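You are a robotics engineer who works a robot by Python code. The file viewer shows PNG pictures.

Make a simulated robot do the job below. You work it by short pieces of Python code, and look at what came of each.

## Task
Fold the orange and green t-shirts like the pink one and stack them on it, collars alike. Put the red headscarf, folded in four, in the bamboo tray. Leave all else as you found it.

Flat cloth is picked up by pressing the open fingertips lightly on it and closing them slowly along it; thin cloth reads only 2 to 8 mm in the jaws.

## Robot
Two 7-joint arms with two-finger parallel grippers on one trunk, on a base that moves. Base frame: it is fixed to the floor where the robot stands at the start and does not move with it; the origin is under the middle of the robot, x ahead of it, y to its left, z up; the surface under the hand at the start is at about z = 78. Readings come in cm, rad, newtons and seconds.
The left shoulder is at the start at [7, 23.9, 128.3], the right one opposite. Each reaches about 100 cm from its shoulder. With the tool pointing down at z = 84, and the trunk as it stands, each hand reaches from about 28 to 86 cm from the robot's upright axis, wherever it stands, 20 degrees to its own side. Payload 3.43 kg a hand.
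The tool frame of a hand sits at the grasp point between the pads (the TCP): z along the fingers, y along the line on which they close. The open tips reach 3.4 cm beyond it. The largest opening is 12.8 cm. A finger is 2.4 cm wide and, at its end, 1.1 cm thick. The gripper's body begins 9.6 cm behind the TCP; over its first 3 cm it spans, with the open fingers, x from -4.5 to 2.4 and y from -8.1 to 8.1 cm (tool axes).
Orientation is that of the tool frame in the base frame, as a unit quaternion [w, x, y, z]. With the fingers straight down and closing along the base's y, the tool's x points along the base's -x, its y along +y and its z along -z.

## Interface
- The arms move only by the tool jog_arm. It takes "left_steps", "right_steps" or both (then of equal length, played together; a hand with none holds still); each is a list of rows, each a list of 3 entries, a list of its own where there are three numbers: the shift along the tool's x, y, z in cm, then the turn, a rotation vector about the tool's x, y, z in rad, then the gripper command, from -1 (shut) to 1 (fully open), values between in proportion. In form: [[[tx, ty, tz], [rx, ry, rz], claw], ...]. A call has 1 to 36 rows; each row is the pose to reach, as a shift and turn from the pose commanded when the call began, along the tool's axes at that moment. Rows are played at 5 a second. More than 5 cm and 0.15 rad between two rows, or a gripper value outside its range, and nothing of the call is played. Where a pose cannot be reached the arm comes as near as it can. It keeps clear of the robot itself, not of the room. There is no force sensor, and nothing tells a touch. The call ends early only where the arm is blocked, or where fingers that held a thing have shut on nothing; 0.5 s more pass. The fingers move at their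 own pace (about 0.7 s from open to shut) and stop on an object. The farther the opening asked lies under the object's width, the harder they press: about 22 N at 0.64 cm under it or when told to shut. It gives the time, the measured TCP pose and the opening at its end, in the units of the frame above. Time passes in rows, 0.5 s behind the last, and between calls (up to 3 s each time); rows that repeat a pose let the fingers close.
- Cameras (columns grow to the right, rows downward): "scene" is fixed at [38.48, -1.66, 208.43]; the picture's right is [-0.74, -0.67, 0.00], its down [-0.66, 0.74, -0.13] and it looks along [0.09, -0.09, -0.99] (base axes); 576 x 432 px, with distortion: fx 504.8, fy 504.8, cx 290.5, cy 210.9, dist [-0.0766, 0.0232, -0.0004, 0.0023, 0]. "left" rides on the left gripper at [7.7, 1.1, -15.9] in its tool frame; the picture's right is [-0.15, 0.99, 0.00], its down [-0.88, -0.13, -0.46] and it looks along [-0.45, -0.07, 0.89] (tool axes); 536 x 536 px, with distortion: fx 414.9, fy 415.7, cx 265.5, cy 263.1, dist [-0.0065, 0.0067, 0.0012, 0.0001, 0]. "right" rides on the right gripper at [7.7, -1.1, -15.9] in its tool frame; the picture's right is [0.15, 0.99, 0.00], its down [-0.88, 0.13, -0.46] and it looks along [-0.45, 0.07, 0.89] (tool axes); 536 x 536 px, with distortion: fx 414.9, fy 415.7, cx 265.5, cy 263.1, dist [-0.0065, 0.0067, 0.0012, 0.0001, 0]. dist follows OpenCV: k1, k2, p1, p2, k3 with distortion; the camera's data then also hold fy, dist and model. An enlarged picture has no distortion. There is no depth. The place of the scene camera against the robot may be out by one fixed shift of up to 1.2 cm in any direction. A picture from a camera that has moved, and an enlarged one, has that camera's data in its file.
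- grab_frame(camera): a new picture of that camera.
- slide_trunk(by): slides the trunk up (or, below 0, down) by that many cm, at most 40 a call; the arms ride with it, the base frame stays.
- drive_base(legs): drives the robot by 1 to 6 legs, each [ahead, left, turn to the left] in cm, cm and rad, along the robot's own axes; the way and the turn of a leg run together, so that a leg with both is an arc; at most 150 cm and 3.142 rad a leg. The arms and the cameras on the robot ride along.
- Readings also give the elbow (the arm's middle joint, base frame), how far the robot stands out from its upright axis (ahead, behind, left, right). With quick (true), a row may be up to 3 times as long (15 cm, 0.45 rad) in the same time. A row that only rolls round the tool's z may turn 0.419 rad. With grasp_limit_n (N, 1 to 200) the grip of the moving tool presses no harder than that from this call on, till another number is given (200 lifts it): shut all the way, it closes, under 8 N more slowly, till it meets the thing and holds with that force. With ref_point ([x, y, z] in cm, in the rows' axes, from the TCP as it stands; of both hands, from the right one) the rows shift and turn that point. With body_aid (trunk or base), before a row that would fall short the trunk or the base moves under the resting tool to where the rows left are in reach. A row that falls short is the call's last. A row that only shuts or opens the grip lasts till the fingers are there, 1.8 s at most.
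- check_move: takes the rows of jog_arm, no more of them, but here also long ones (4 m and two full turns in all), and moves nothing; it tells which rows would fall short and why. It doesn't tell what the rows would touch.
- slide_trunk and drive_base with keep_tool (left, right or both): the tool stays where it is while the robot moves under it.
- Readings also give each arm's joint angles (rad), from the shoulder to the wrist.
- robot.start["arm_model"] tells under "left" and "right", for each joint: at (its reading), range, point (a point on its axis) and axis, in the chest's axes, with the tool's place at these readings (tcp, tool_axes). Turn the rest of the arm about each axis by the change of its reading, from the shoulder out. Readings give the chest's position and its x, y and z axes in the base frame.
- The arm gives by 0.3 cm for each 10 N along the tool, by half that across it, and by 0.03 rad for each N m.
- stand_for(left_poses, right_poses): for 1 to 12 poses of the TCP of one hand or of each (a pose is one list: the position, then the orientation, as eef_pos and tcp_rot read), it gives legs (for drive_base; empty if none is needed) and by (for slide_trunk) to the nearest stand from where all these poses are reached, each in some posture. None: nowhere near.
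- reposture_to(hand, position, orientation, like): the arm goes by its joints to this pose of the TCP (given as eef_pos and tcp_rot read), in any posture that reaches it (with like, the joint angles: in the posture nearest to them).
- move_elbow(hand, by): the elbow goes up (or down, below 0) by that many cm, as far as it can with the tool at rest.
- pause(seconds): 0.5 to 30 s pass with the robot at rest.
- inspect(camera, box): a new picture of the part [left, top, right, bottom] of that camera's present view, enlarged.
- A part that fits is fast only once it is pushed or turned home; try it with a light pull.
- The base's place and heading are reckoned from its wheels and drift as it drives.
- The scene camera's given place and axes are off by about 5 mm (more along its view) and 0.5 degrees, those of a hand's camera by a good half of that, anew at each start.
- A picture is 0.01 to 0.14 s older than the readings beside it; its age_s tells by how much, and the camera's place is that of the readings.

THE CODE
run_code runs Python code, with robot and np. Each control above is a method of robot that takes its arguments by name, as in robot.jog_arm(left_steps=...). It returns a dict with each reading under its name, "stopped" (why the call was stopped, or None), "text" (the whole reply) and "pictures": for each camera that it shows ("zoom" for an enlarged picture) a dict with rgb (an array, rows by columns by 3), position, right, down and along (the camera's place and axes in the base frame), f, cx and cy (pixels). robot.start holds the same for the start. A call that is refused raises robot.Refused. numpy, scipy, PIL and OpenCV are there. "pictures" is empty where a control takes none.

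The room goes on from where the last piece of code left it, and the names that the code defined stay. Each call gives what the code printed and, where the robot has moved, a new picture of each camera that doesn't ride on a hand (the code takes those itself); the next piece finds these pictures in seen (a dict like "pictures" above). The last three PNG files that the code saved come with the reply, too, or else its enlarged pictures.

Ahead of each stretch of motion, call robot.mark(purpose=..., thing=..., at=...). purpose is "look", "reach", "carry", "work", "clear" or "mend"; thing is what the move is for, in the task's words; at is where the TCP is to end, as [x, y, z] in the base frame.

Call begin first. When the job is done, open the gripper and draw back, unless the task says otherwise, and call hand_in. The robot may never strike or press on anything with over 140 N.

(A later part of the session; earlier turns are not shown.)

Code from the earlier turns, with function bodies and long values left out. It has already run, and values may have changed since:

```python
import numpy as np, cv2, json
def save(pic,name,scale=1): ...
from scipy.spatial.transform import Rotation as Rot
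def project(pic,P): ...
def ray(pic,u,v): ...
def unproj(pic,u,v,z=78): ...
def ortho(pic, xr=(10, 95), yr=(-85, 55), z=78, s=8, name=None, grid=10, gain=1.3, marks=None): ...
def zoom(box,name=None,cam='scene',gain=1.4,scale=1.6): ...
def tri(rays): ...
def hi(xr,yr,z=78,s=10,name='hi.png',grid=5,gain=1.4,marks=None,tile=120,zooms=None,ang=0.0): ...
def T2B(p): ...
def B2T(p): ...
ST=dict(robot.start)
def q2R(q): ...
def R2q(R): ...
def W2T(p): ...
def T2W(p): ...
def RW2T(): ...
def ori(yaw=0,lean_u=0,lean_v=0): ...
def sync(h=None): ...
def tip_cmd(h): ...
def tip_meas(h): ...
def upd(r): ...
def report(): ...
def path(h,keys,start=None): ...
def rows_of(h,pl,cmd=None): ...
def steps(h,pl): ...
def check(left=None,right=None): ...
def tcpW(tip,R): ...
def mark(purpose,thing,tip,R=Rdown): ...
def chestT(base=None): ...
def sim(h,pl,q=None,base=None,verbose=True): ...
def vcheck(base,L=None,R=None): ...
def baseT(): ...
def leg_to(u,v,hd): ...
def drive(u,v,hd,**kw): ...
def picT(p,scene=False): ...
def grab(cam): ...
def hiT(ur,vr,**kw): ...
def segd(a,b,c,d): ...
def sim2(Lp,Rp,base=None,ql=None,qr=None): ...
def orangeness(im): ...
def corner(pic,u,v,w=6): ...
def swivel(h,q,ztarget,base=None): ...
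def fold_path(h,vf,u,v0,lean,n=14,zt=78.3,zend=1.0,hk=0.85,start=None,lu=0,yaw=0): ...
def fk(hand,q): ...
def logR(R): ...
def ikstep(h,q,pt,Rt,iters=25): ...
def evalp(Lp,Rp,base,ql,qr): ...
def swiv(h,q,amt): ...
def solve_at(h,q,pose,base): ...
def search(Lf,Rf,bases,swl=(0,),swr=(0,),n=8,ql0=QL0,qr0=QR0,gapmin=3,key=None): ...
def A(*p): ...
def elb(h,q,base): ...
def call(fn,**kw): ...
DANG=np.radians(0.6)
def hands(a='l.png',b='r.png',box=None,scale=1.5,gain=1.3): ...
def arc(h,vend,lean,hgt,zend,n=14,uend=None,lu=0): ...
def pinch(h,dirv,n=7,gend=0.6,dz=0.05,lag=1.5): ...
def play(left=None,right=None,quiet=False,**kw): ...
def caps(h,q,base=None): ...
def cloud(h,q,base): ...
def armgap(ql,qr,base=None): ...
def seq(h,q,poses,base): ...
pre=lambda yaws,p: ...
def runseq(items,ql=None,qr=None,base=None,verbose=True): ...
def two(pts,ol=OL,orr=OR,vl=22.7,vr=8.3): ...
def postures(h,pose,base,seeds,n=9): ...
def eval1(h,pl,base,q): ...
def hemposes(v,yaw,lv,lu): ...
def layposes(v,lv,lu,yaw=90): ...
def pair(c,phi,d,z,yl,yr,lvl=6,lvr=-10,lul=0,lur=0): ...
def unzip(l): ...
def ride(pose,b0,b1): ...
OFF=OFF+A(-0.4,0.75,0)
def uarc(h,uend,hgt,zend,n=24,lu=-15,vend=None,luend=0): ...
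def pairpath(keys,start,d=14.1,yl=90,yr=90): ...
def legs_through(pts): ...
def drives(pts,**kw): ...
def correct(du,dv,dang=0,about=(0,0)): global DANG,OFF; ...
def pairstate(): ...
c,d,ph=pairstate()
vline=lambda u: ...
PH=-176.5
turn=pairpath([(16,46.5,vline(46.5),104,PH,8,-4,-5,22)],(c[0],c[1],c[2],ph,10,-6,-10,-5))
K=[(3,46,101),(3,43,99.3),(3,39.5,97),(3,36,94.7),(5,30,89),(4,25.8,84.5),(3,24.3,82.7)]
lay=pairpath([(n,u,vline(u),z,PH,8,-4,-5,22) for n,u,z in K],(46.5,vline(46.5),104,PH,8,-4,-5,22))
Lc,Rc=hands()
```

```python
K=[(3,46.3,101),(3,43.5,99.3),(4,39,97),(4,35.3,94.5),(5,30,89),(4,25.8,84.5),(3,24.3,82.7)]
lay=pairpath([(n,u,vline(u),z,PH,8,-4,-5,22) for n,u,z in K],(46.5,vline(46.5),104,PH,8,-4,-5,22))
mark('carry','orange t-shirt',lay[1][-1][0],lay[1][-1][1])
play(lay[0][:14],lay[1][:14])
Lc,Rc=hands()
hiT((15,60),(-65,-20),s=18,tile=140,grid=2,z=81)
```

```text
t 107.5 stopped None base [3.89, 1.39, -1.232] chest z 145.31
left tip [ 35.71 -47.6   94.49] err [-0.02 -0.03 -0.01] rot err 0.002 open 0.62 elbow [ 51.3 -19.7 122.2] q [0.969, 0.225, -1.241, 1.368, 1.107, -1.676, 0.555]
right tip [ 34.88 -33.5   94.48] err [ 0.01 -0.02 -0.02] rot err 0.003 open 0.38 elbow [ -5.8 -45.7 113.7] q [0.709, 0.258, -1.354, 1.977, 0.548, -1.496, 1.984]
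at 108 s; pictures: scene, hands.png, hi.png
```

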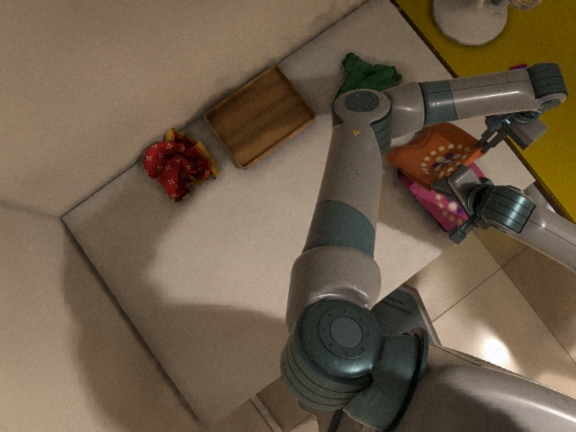

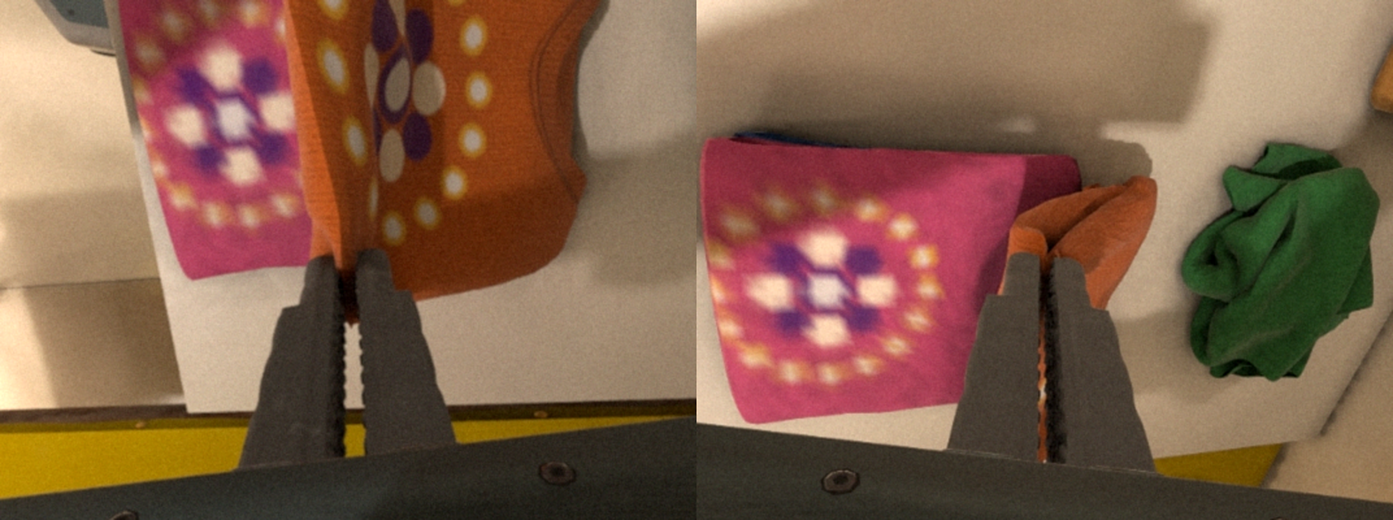

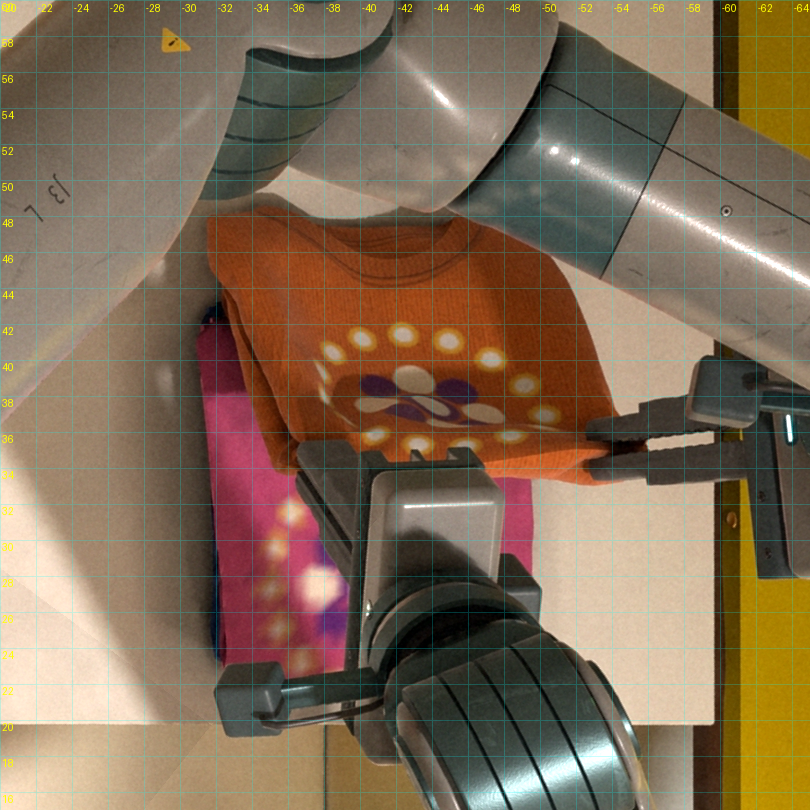

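```python
K=[(4,31.3,93.3),(5,27.2,88),(5,24.3,83.0)]
lay=pairpath([(n,u,vline(u),z,PH,8,-4,-5,22) for n,u,z in K],(35.3,vline(35.3),94.5,PH,8,-4,-5,22))
play(*lay)
Lc,Rc=hands()
hiT((15,60),(-65,-20),s=18,tile=140,grid=2,z=82)
```

```text
t 110.8 stopped None base [3.9, 1.39, -1.23] chest z 145.3
left tip [ 24.65 -48.26  83.32] err [-0.08 -0.02  0.32] rot err 0.006 open 0.65 elbow [ 41.7 -22.  117.4] q [0.843, 0.007, -1.349, 1.115, 0.974, -1.491, 0.578]
right tip [ 23.98 -34.13  83.25] err [0.11 0.04 0.25] rot err 0.01 open 0.43 elbow [-18.4 -43.7 111.4] q [0.513, 0.496, -1.424, 1.97, 0.374, -1.21, 1.934]
at 111 s; pictures: scene, hands.png, hi.png
```

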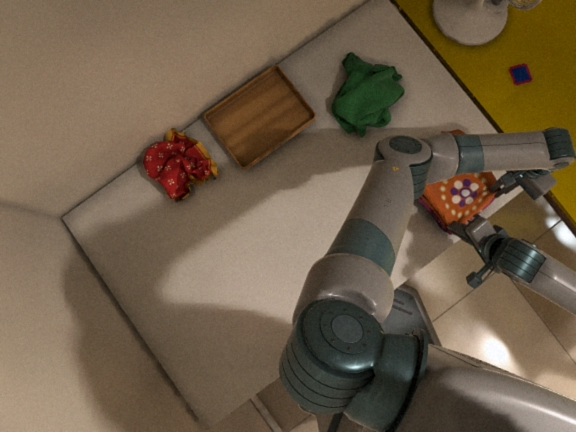

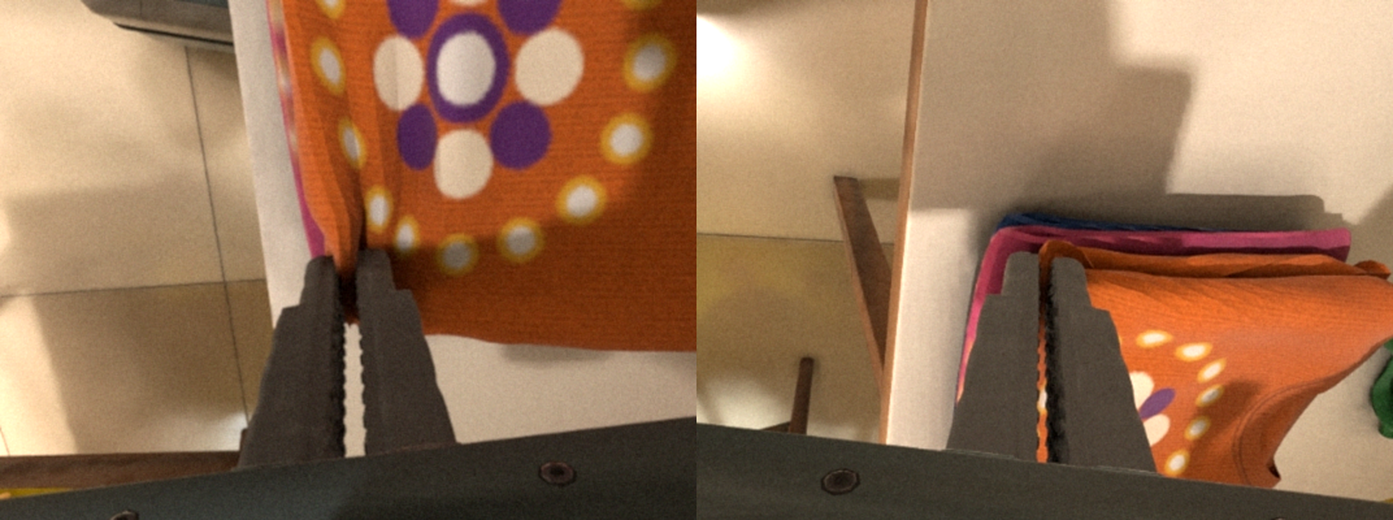

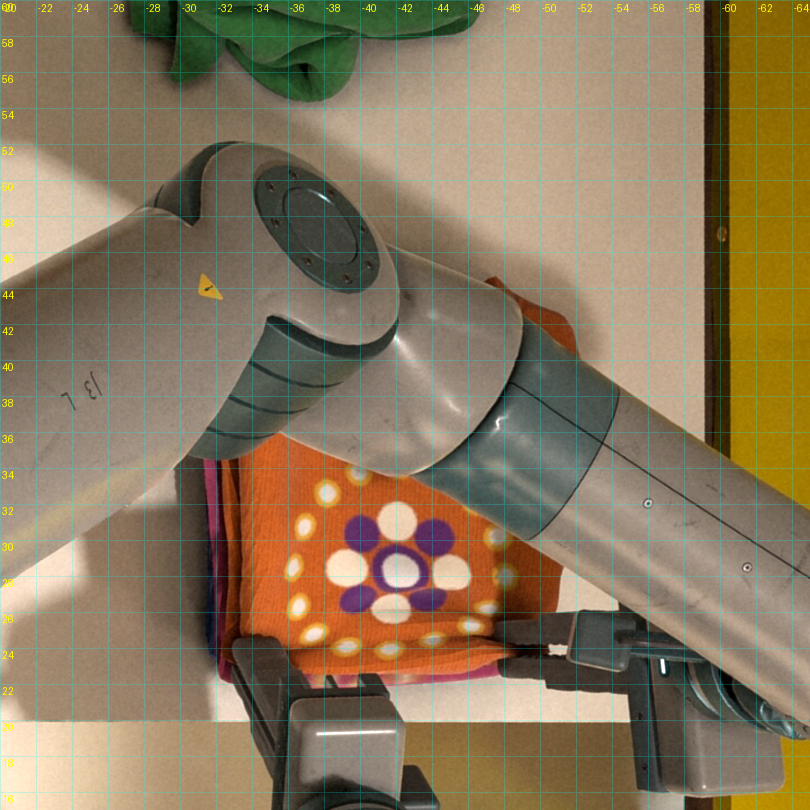

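```python
def rel(h,keys):
    p,R=tip_cmd(h); return path(h,[(n,p+A(*d),None,g) for n,d,g in keys])
k=[(1,(0,0,0.6),0),(4,(-1.4,0,0.9),3.2),(4,(-3.0,0,2.2),3.2),(4,(-5,0,8),3.5)]
Lp,Rp=rel('left',k),rel('right',k)
print(evalp(Lp,Rp,None,ST['left_joint angles'],ST['right_joint angles'])[0])
mark('clear','orange t-shirt',Rp[-1][0],Rp[-1][1])
play(Lp,Rp)
Lc,Rc=hands()
hiT((15,60),(-65,-20),s=18,tile=140,grid=2,z=83)
```

```text
{'ev': -22.0, 'err': 0.002, 'gap': 4.8, 'q4': 1.1}
t 114.9 stopped None base [3.89, 1.39, -1.232] chest z 145.26
left tip [ 19.63 -48.25  91.07] err [-0.1  -0.    0.07] rot err 0.003 open 3.54 elbow [ 41.3 -23.5 118.8] q [0.883, -0.021, -1.312, 1.311, 0.993, -1.653, 0.745]
right tip [ 18.92 -34.17  90.95] err [ 0.05  0.   -0.05] rot err 0.005 open 3.51 elbow [-22.4 -46.3 114.3] q [0.553, 0.62, -1.403, 2.253, 0.429, -1.368, 1.99]
at 115 s; pictures: scene, hands.png, hi.png
```

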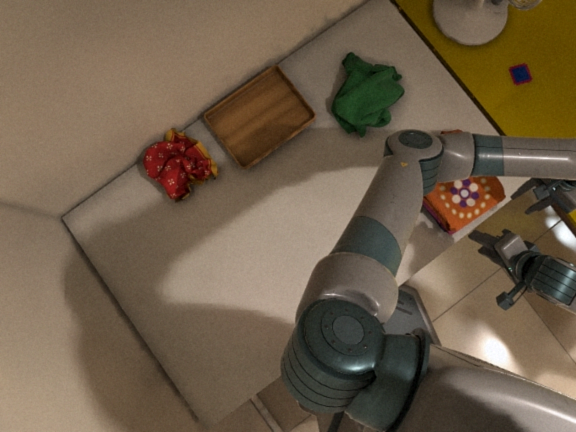

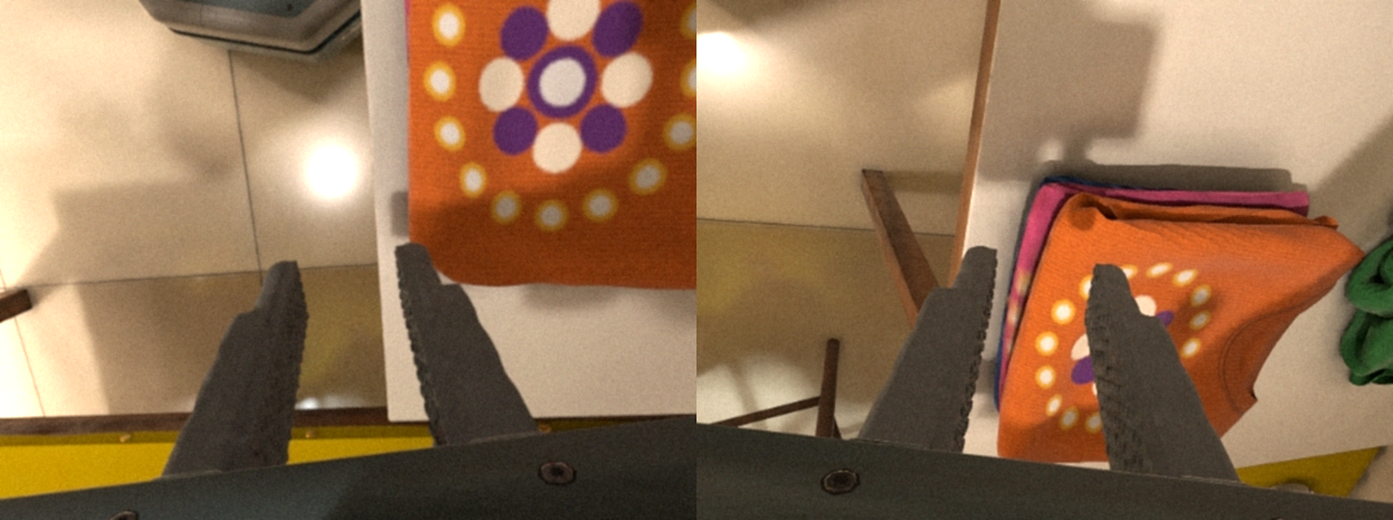

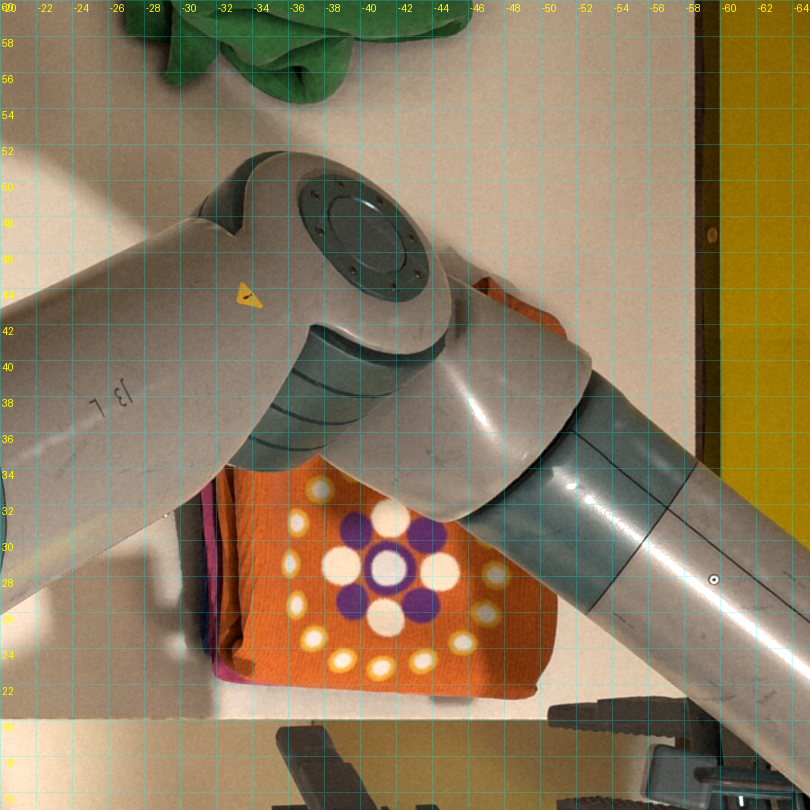

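```python
hiT((50,82),(-54,-22),s=30,tile=96,grid=2,z=81,gain=2.2)
zoom([400,120,536,330],'z2.png',cam='right',gain=1.8)
```

```text
at 115 s; pictures: hi.png, z2.png
```

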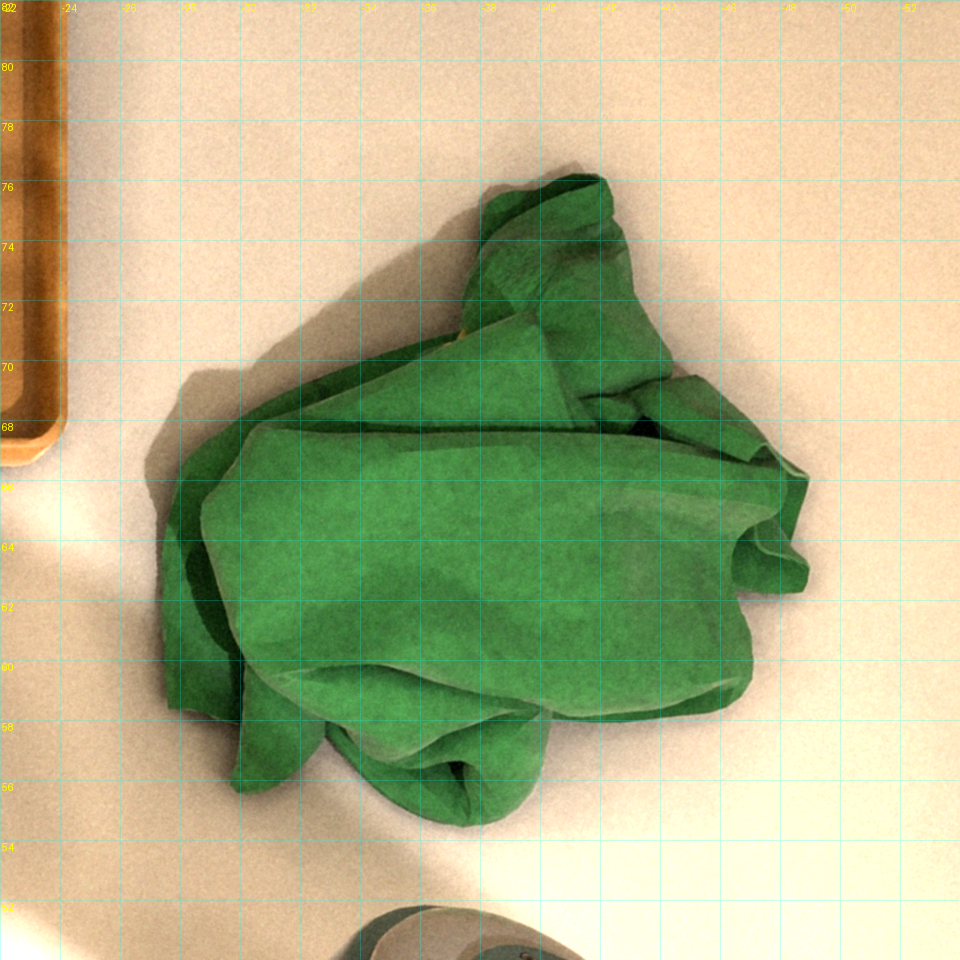

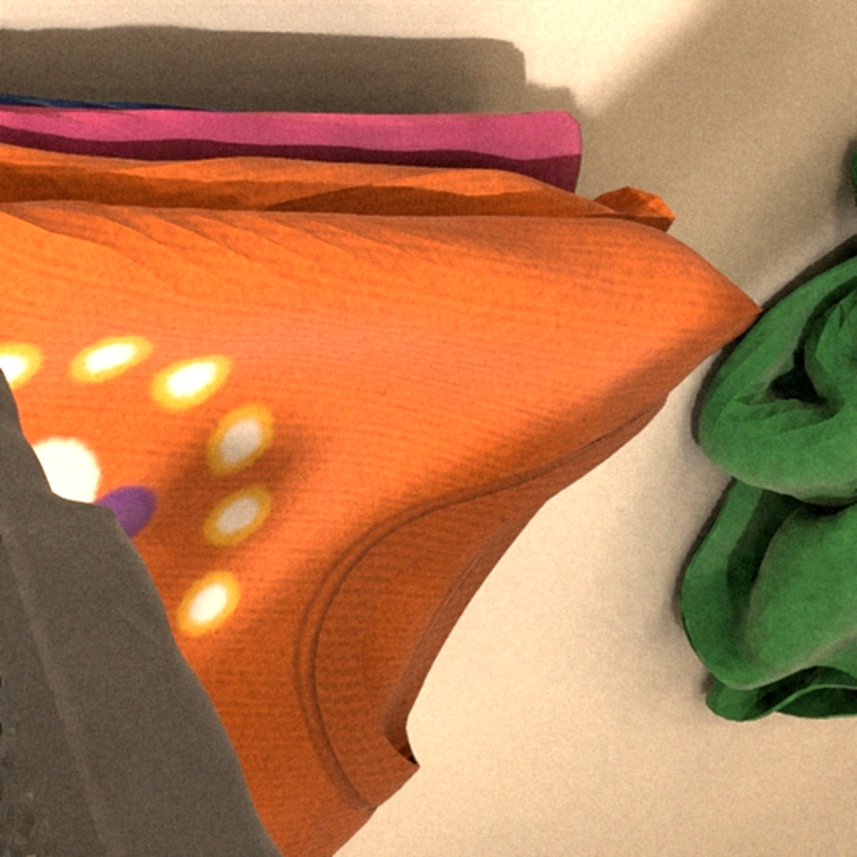

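```python
Lp=path('left',[(6,(30,-50,99),ori(-86,0,-3),5),(10,(62,-43,98),ori(-80,-8,0),6)])
Rp=path('right',[(5,(14,-35,97),ori(-75,-10,0),4),(11,(8,-42,102),ori(-30,0,0),4)])
runseq([('move',Lp,Rp)]);check(Lp,Rp)
```

```text
move {'ev': -9.5, 'err': 0.108, 'gap': 5.7, 'q4': 1.3} L [ 62.   -9.5 127.1] [ 1.03  0.58 -1.21  1.4   0.99 -1.57  0.38] R [-12.9 -59.9 147.8] [ 1.69  0.58 -2.32  2.27  1.22 -0.99  1.24]
every row is in reach {'left': (4.21, 0.021), 'right': (1.77, 0.073)}
at 115 s; pictures: scene
```

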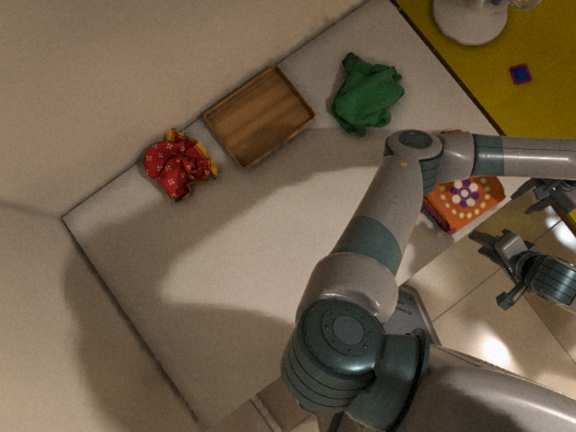

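```python
Lp=path('left',[(6,(33,-49,98),ori(-86,0,-3),5),(10,(62,-43,98),ori(-80,-8,0),6)])
Rp=path('right',[(5,(16,-38,93),ori(-80,-18,5),4),(11,(8,-50,95),ori(-45,-8,10),4)])
m,ql,qr=runseq([('move',Lp,Rp)])
mark('reach','green t-shirt',Lp[-1][0],Lp[-1][1])
if m['err']<0.02 and m['gap']>3:
    play(Lp,Rp)
    Lc,Rc=hands()
    save(Lc,'l.png',1.8)
    hiT((15,60),(-65,-20),s=18,tile=140,grid=2,z=83)
```

```text
move {'ev': -9.5, 'err': 0.003, 'gap': 5.8, 'q4': 1.31} L [ 62.   -9.5 127.1] [ 1.03  0.58 -1.21  1.4   0.99 -1.57  0.37] R [-27.9 -53.6 127.7] [ 0.93  0.88 -1.55  2.2   0.75 -1.37  1.15]
t 119.4 stopped None base [3.89, 1.39, -1.232] chest z 145.22
left tip [ 61.93 -43.02  97.98] err [-0.07 -0.02 -0.02] rot err 0.003 open 6.05 elbow [ 62.6  -9.1 127.2] q [1.031, 0.602, -1.213, 1.449, 0.995, -1.573, 0.4]
right tip [  8.04 -50.01  94.93] err [ 0.04 -0.01 -0.07] rot err 0.005 open 4.1 elbow [-28.  -54.1 127.4] q [0.922, 0.888, -1.55, 2.234, 0.73, -1.379, 1.175]
at 119 s; pictures: scene, hands.png, l.png, hi.png
```

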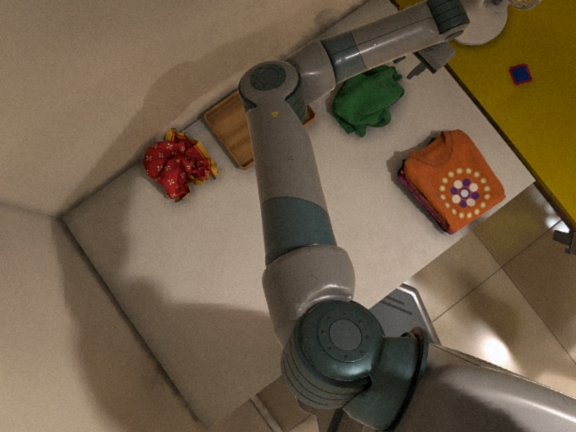

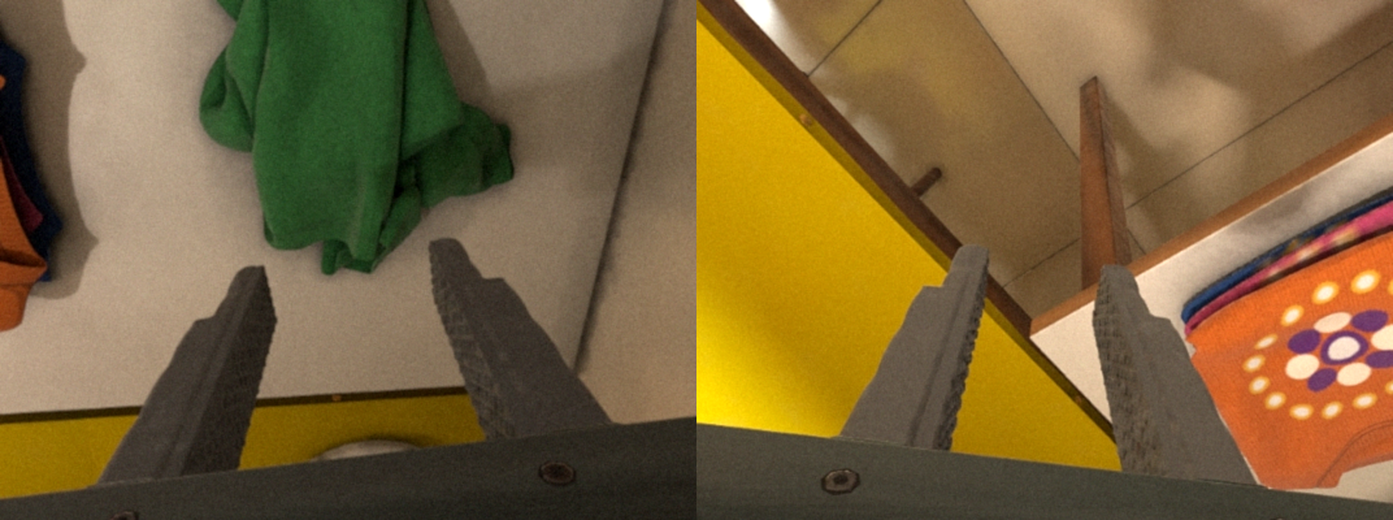

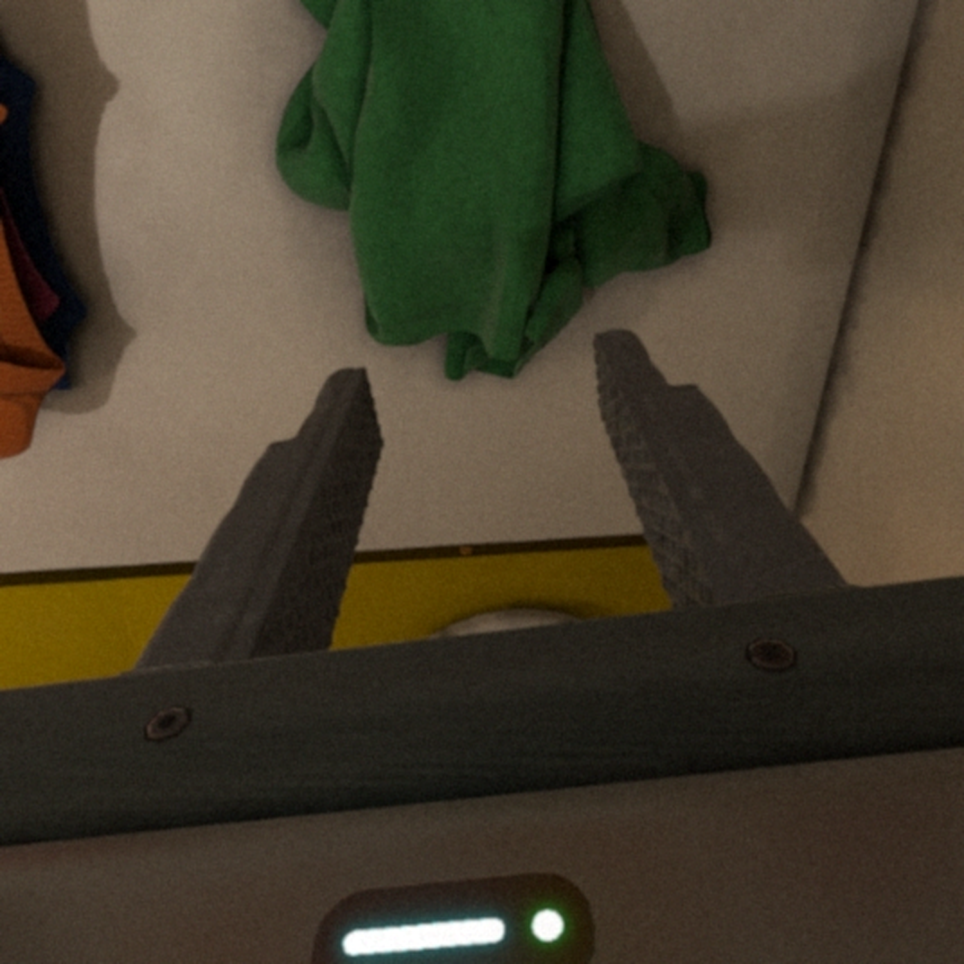

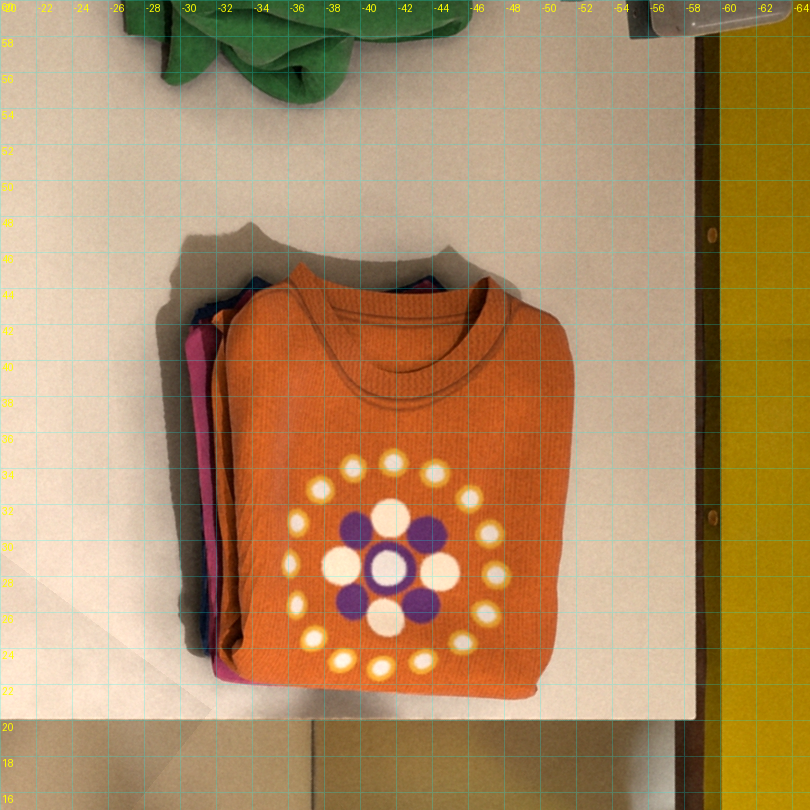

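```python
zoom([270,40,420,190],'z1.png',cam='left',gain=3.0);zoom([185,100,335,230],'z2.png',cam='left',gain=3.0)
zoom([335,45,395,90],'z3.png',gain=2.6)
```

```text
at 119 s; pictures: z1.png, z2.png, z3.png
```

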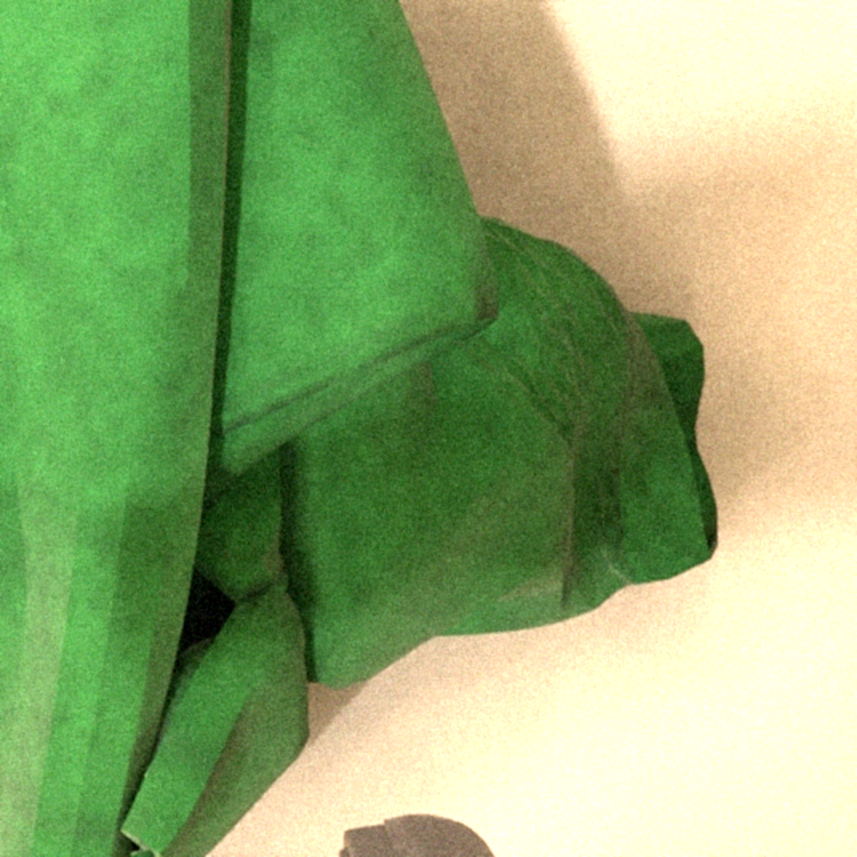

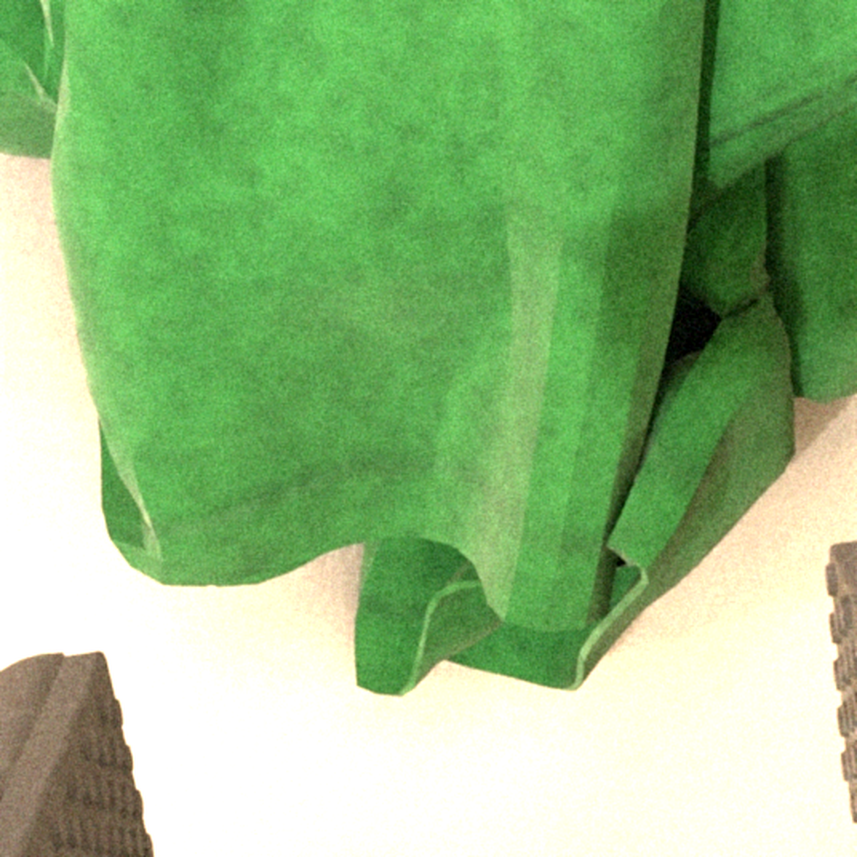

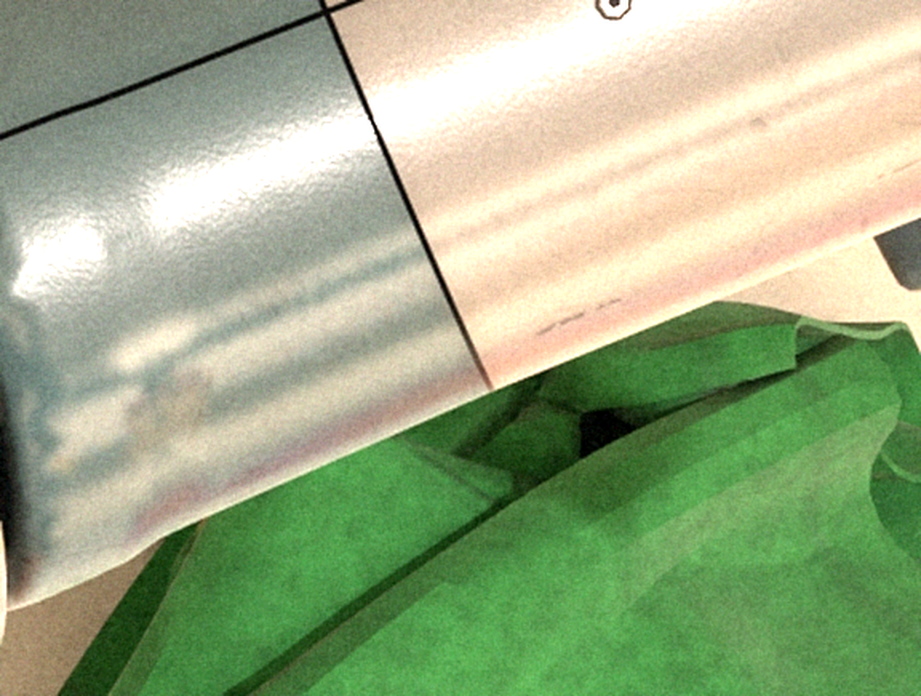

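```python
def szoom(box,name,gain=2.0,scale=1.6):
    z=zoom(box,name,gain=gain,scale=scale); return picT(z,True)
def hzoom(cam,box,name,gain=2.5,scale=1.6):
    z=zoom(box,name,cam=cam,gain=gain,scale=scale); return picT(z)
Z1=szoom([365,70,425,130],'z1.png',gain=2.4); Z2=hzoom('left',[170,110,300,240],'z2.png',gain=3)
ortho(Lc,xr=(52,80),yr=(-54,-30),s=32,name='o1.png',grid=2,z=81,gain=2.6)
```

```text
at 119 s; pictures: z1.png, z2.png, o1.png
```

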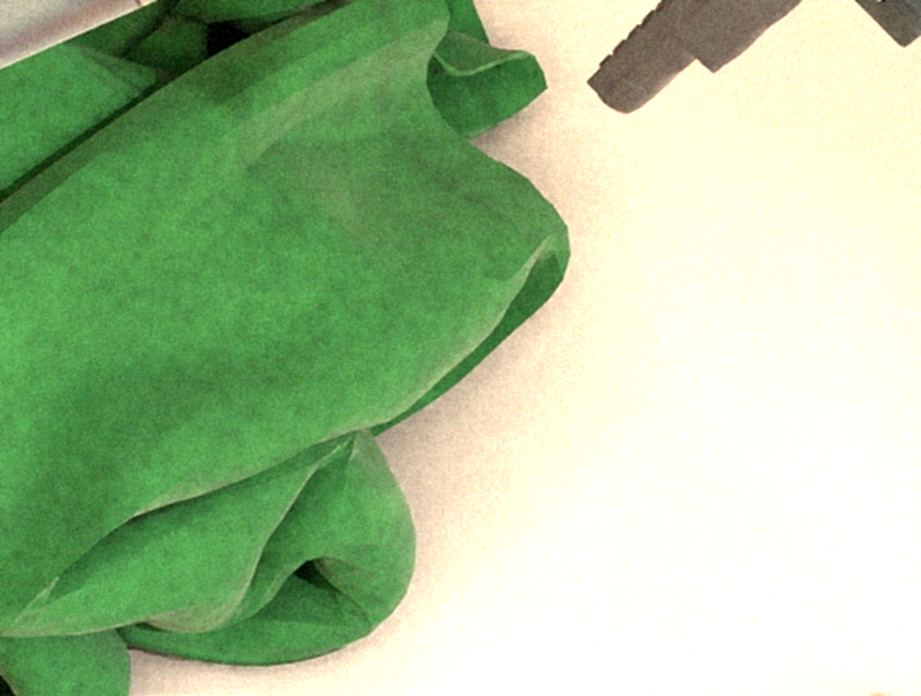

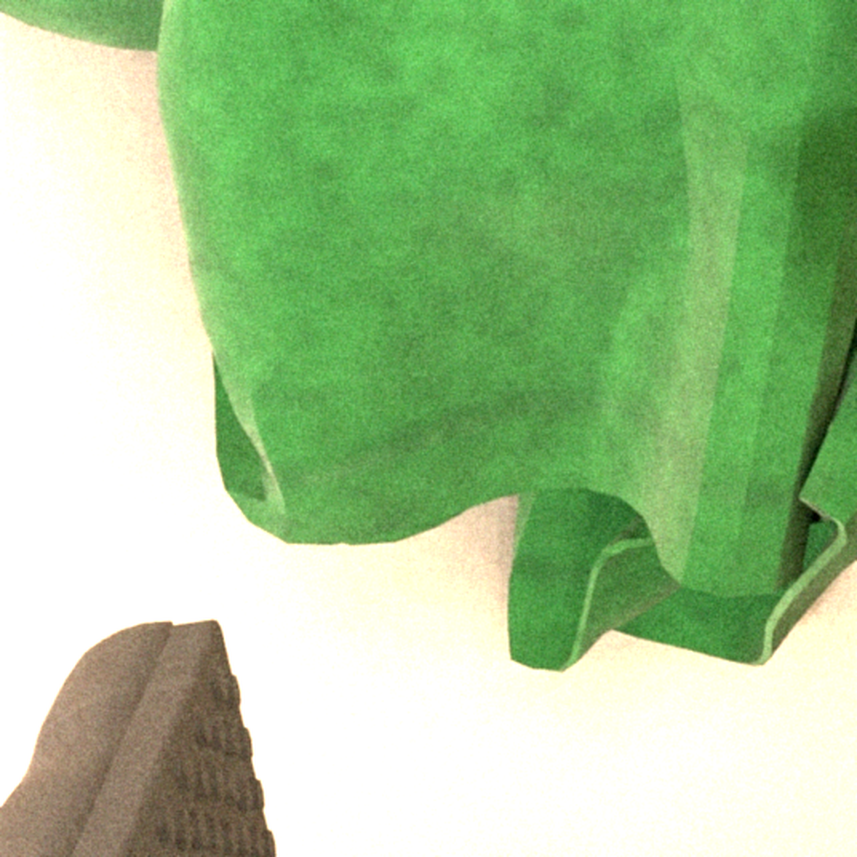

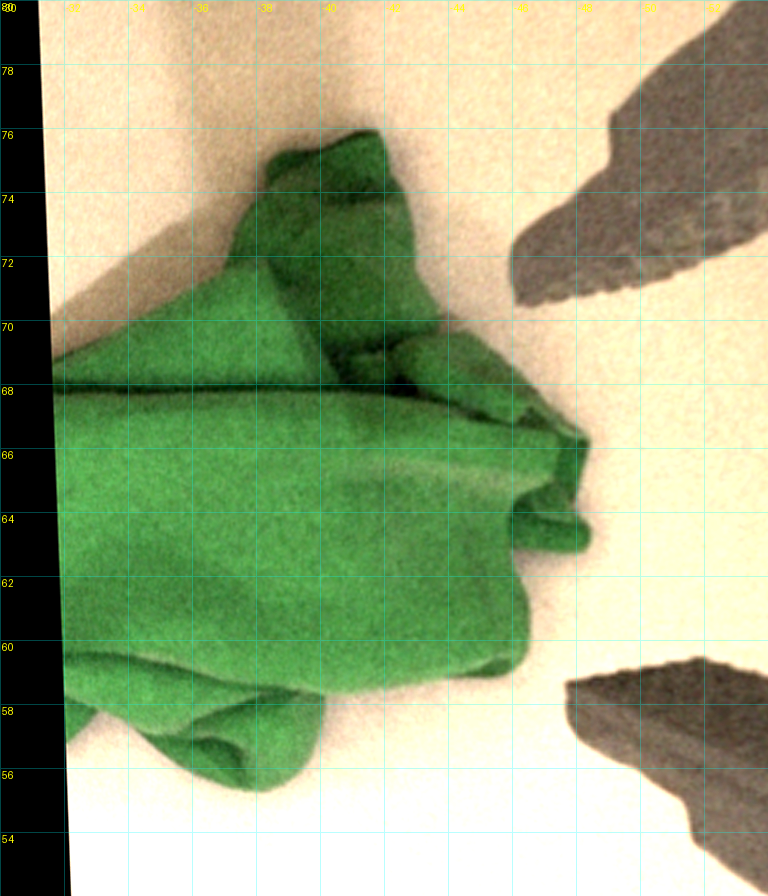

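```python
Lp=path('left',[(8,(67.6,-45.5,87.5),ori(-112,0,0),3.5)])
print(eval1('left',Lp,None,ST['left_joint angles'])[1:3])
mark('reach','green t-shirt',Lp[-1][0],Lp[-1][1])
Lprev=Lc
play(Lp,None)
Lc=grab('left');save(Lc,'l.png',1.6)
Z3=hzoom('left',[170,80,390,300],'z1.png',gain=2.6)
```

```text
(0.0028103365784348288, np.float64(0.79464410294083))
t 121.6 stopped None base [3.89, 1.39, -1.232] chest z 145.22
left tip [ 67.55 -45.54  87.51] err [-0.05 -0.04  0.01] rot err 0.002 open 3.46 elbow [ 58.6 -14.1 125.1] q [1.016, 0.447, -1.232, 0.84, 1.145, -1.295, -0.567]
right tip [  8.04 -50.02  94.94] err [ 0.04 -0.02 -0.06] rot err 0.006 open 4.1 elbow [-28.1 -54.1 127.5] q [0.922, 0.888, -1.55, 2.234, 0.73, -1.379, 1.173]
at 122 s; pictures: scene, l.png, z1.png
```

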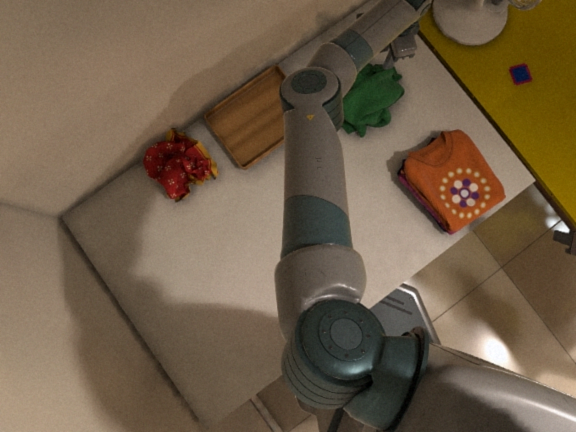

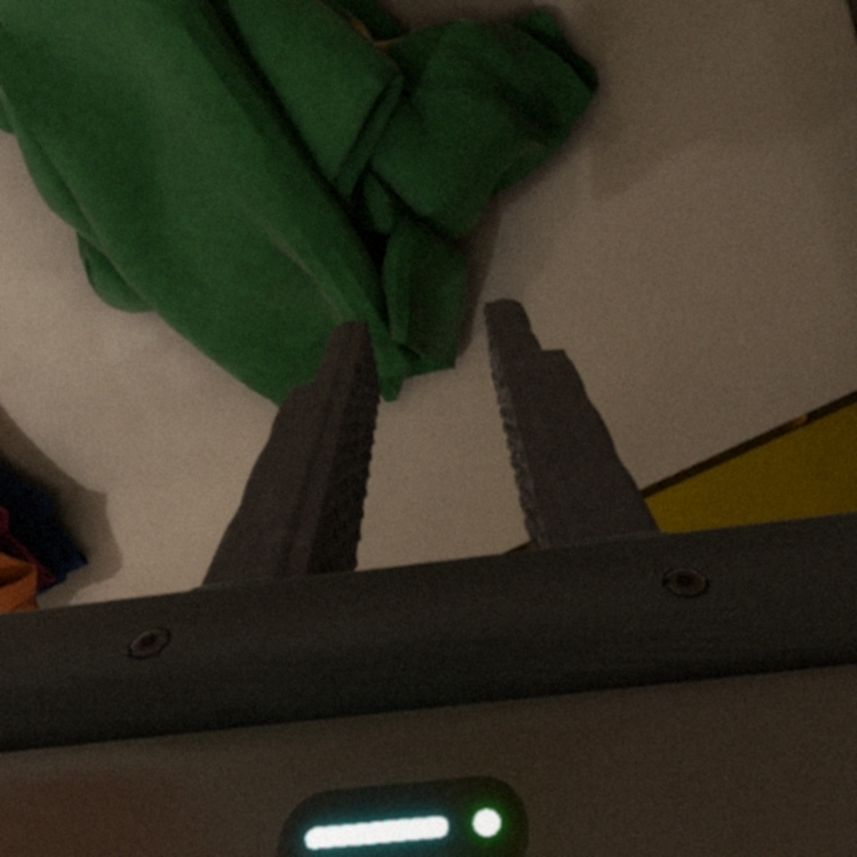

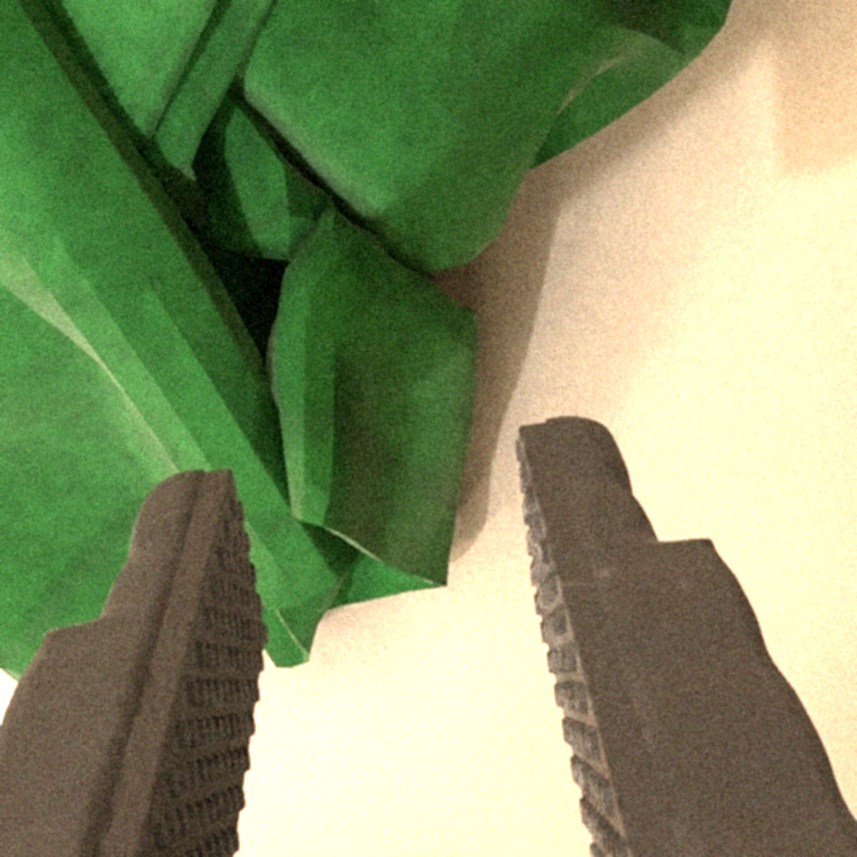

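```python
def tri2(a,pa,b,pb,sa=1.6,sb=1.6):
    P,res=tri([(a['position'],ray(a,pa[0]/sa,pa[1]/sa)),(b['position'],ray(b,pb[0]/sb,pb[1]/sb))]); return P.round(2),res
print('ridge end',tri2(Z2,(803,500),Z3,(298,518)))
print('low corner',tri2(Z2,(765,662),Z3,(446,584)))
print('top panel end',tri2(Z2,(783,595),Z3,(352,572)))
print('lobe fold',tri2(Lprev,(640,168),Lc,(402,80),1.8,1.6))
print('table edge pin',tri2(Lprev,(466,551),Lc,(800,419),1.8,1.6))
ortho(Lc,xr=(58,78),yr=(-54,-36),s=44,name='o1.png',grid=1,z=80.5,gain=3)
```

```text
ridge end (array([ 66.24, -45.43,  83.72]), [0.13, 0.13])
low corner (array([ 66.83, -49.36,  78.92]), [0.12, 0.12])
top panel end (array([ 66.26, -47.  ,  82.68]), [0.09, 0.09])
lobe fold (array([ 70.97, -38.19,  83.38]), [0.19, 0.19])
table edge pin (array([ 55.37,  -4.29, 157.78]), [4.0, 4.0])
at 122 s; pictures: o1.png
```

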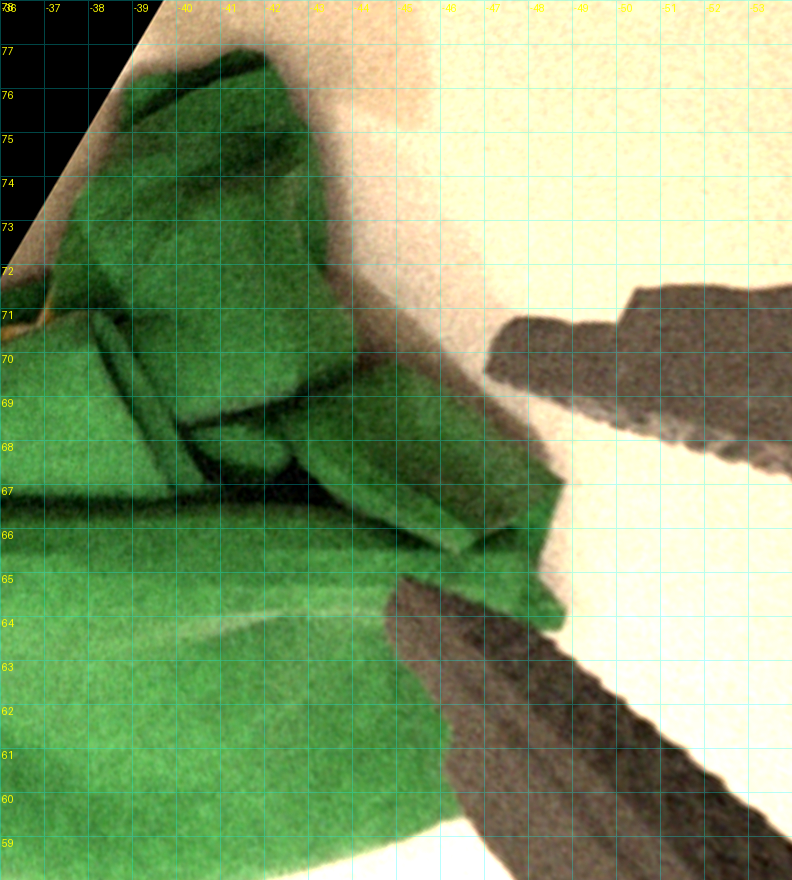

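```python
oG=ori(-114,0,0); y=oG[:,1]; print(y)
Lp=path('left',[(3,(68.1,-44.9,85),oG,4.0),(4,(68.1,-44.9,81.9),None,None)])
mark('reach','green t-shirt',Lp[-1][0],oG)
play(Lp,None)
hzoom('left',[170,120,390,340],'z0.png',gain=2.6)
play(pinch('left',(-y[0],-y[1]),n=6,gend=0.5,dz=0),None)
Z3=hzoom('left',[170,120,390,340],'z1.png',gain=2.6)
```

```text
[ 0.91354546 -0.40673664  0.        ]
t 123.7 stopped None base [3.89, 1.39, -1.232] chest z 145.22
left tip [ 68.07 -44.92  81.86] err [-0.03 -0.02 -0.04] rot err 0.007 open 3.86 elbow [ 55.4 -16.4 123.1] q [0.977, 0.351, -1.216, 0.593, 1.147, -1.183, -0.735]
right tip [  8.02 -50.01  94.94] err [ 0.02 -0.01 -0.06] rot err 0.006 open 4.1 elbow [-28.1 -54.1 127.5] q [0.922, 0.888, -1.55, 2.234, 0.73, -1.377, 1.173]
t 126.4 stopped None base [3.89, 1.39, -1.232] chest z 145.18
left tip [ 66.41 -44.22  81.96] err [-0.09 -0.03  0.06] rot err 0.008 open 0.24 elbow [ 56.8 -14.4 122.8] q [0.963, 0.407, -1.269, 0.744, 1.161, -1.192, -0.635]
right tip [  8.02 -50.02  94.93] err [ 0.02 -0.02 -0.07] rot err 0.006 open 4.1 elbow [-28.1 -54.1 127.4] q [0.923, 0.888, -1.55, 2.234, 0.731, -1.379, 1.173]
at 126 s; pictures: scene, z0.png, z1.png
```

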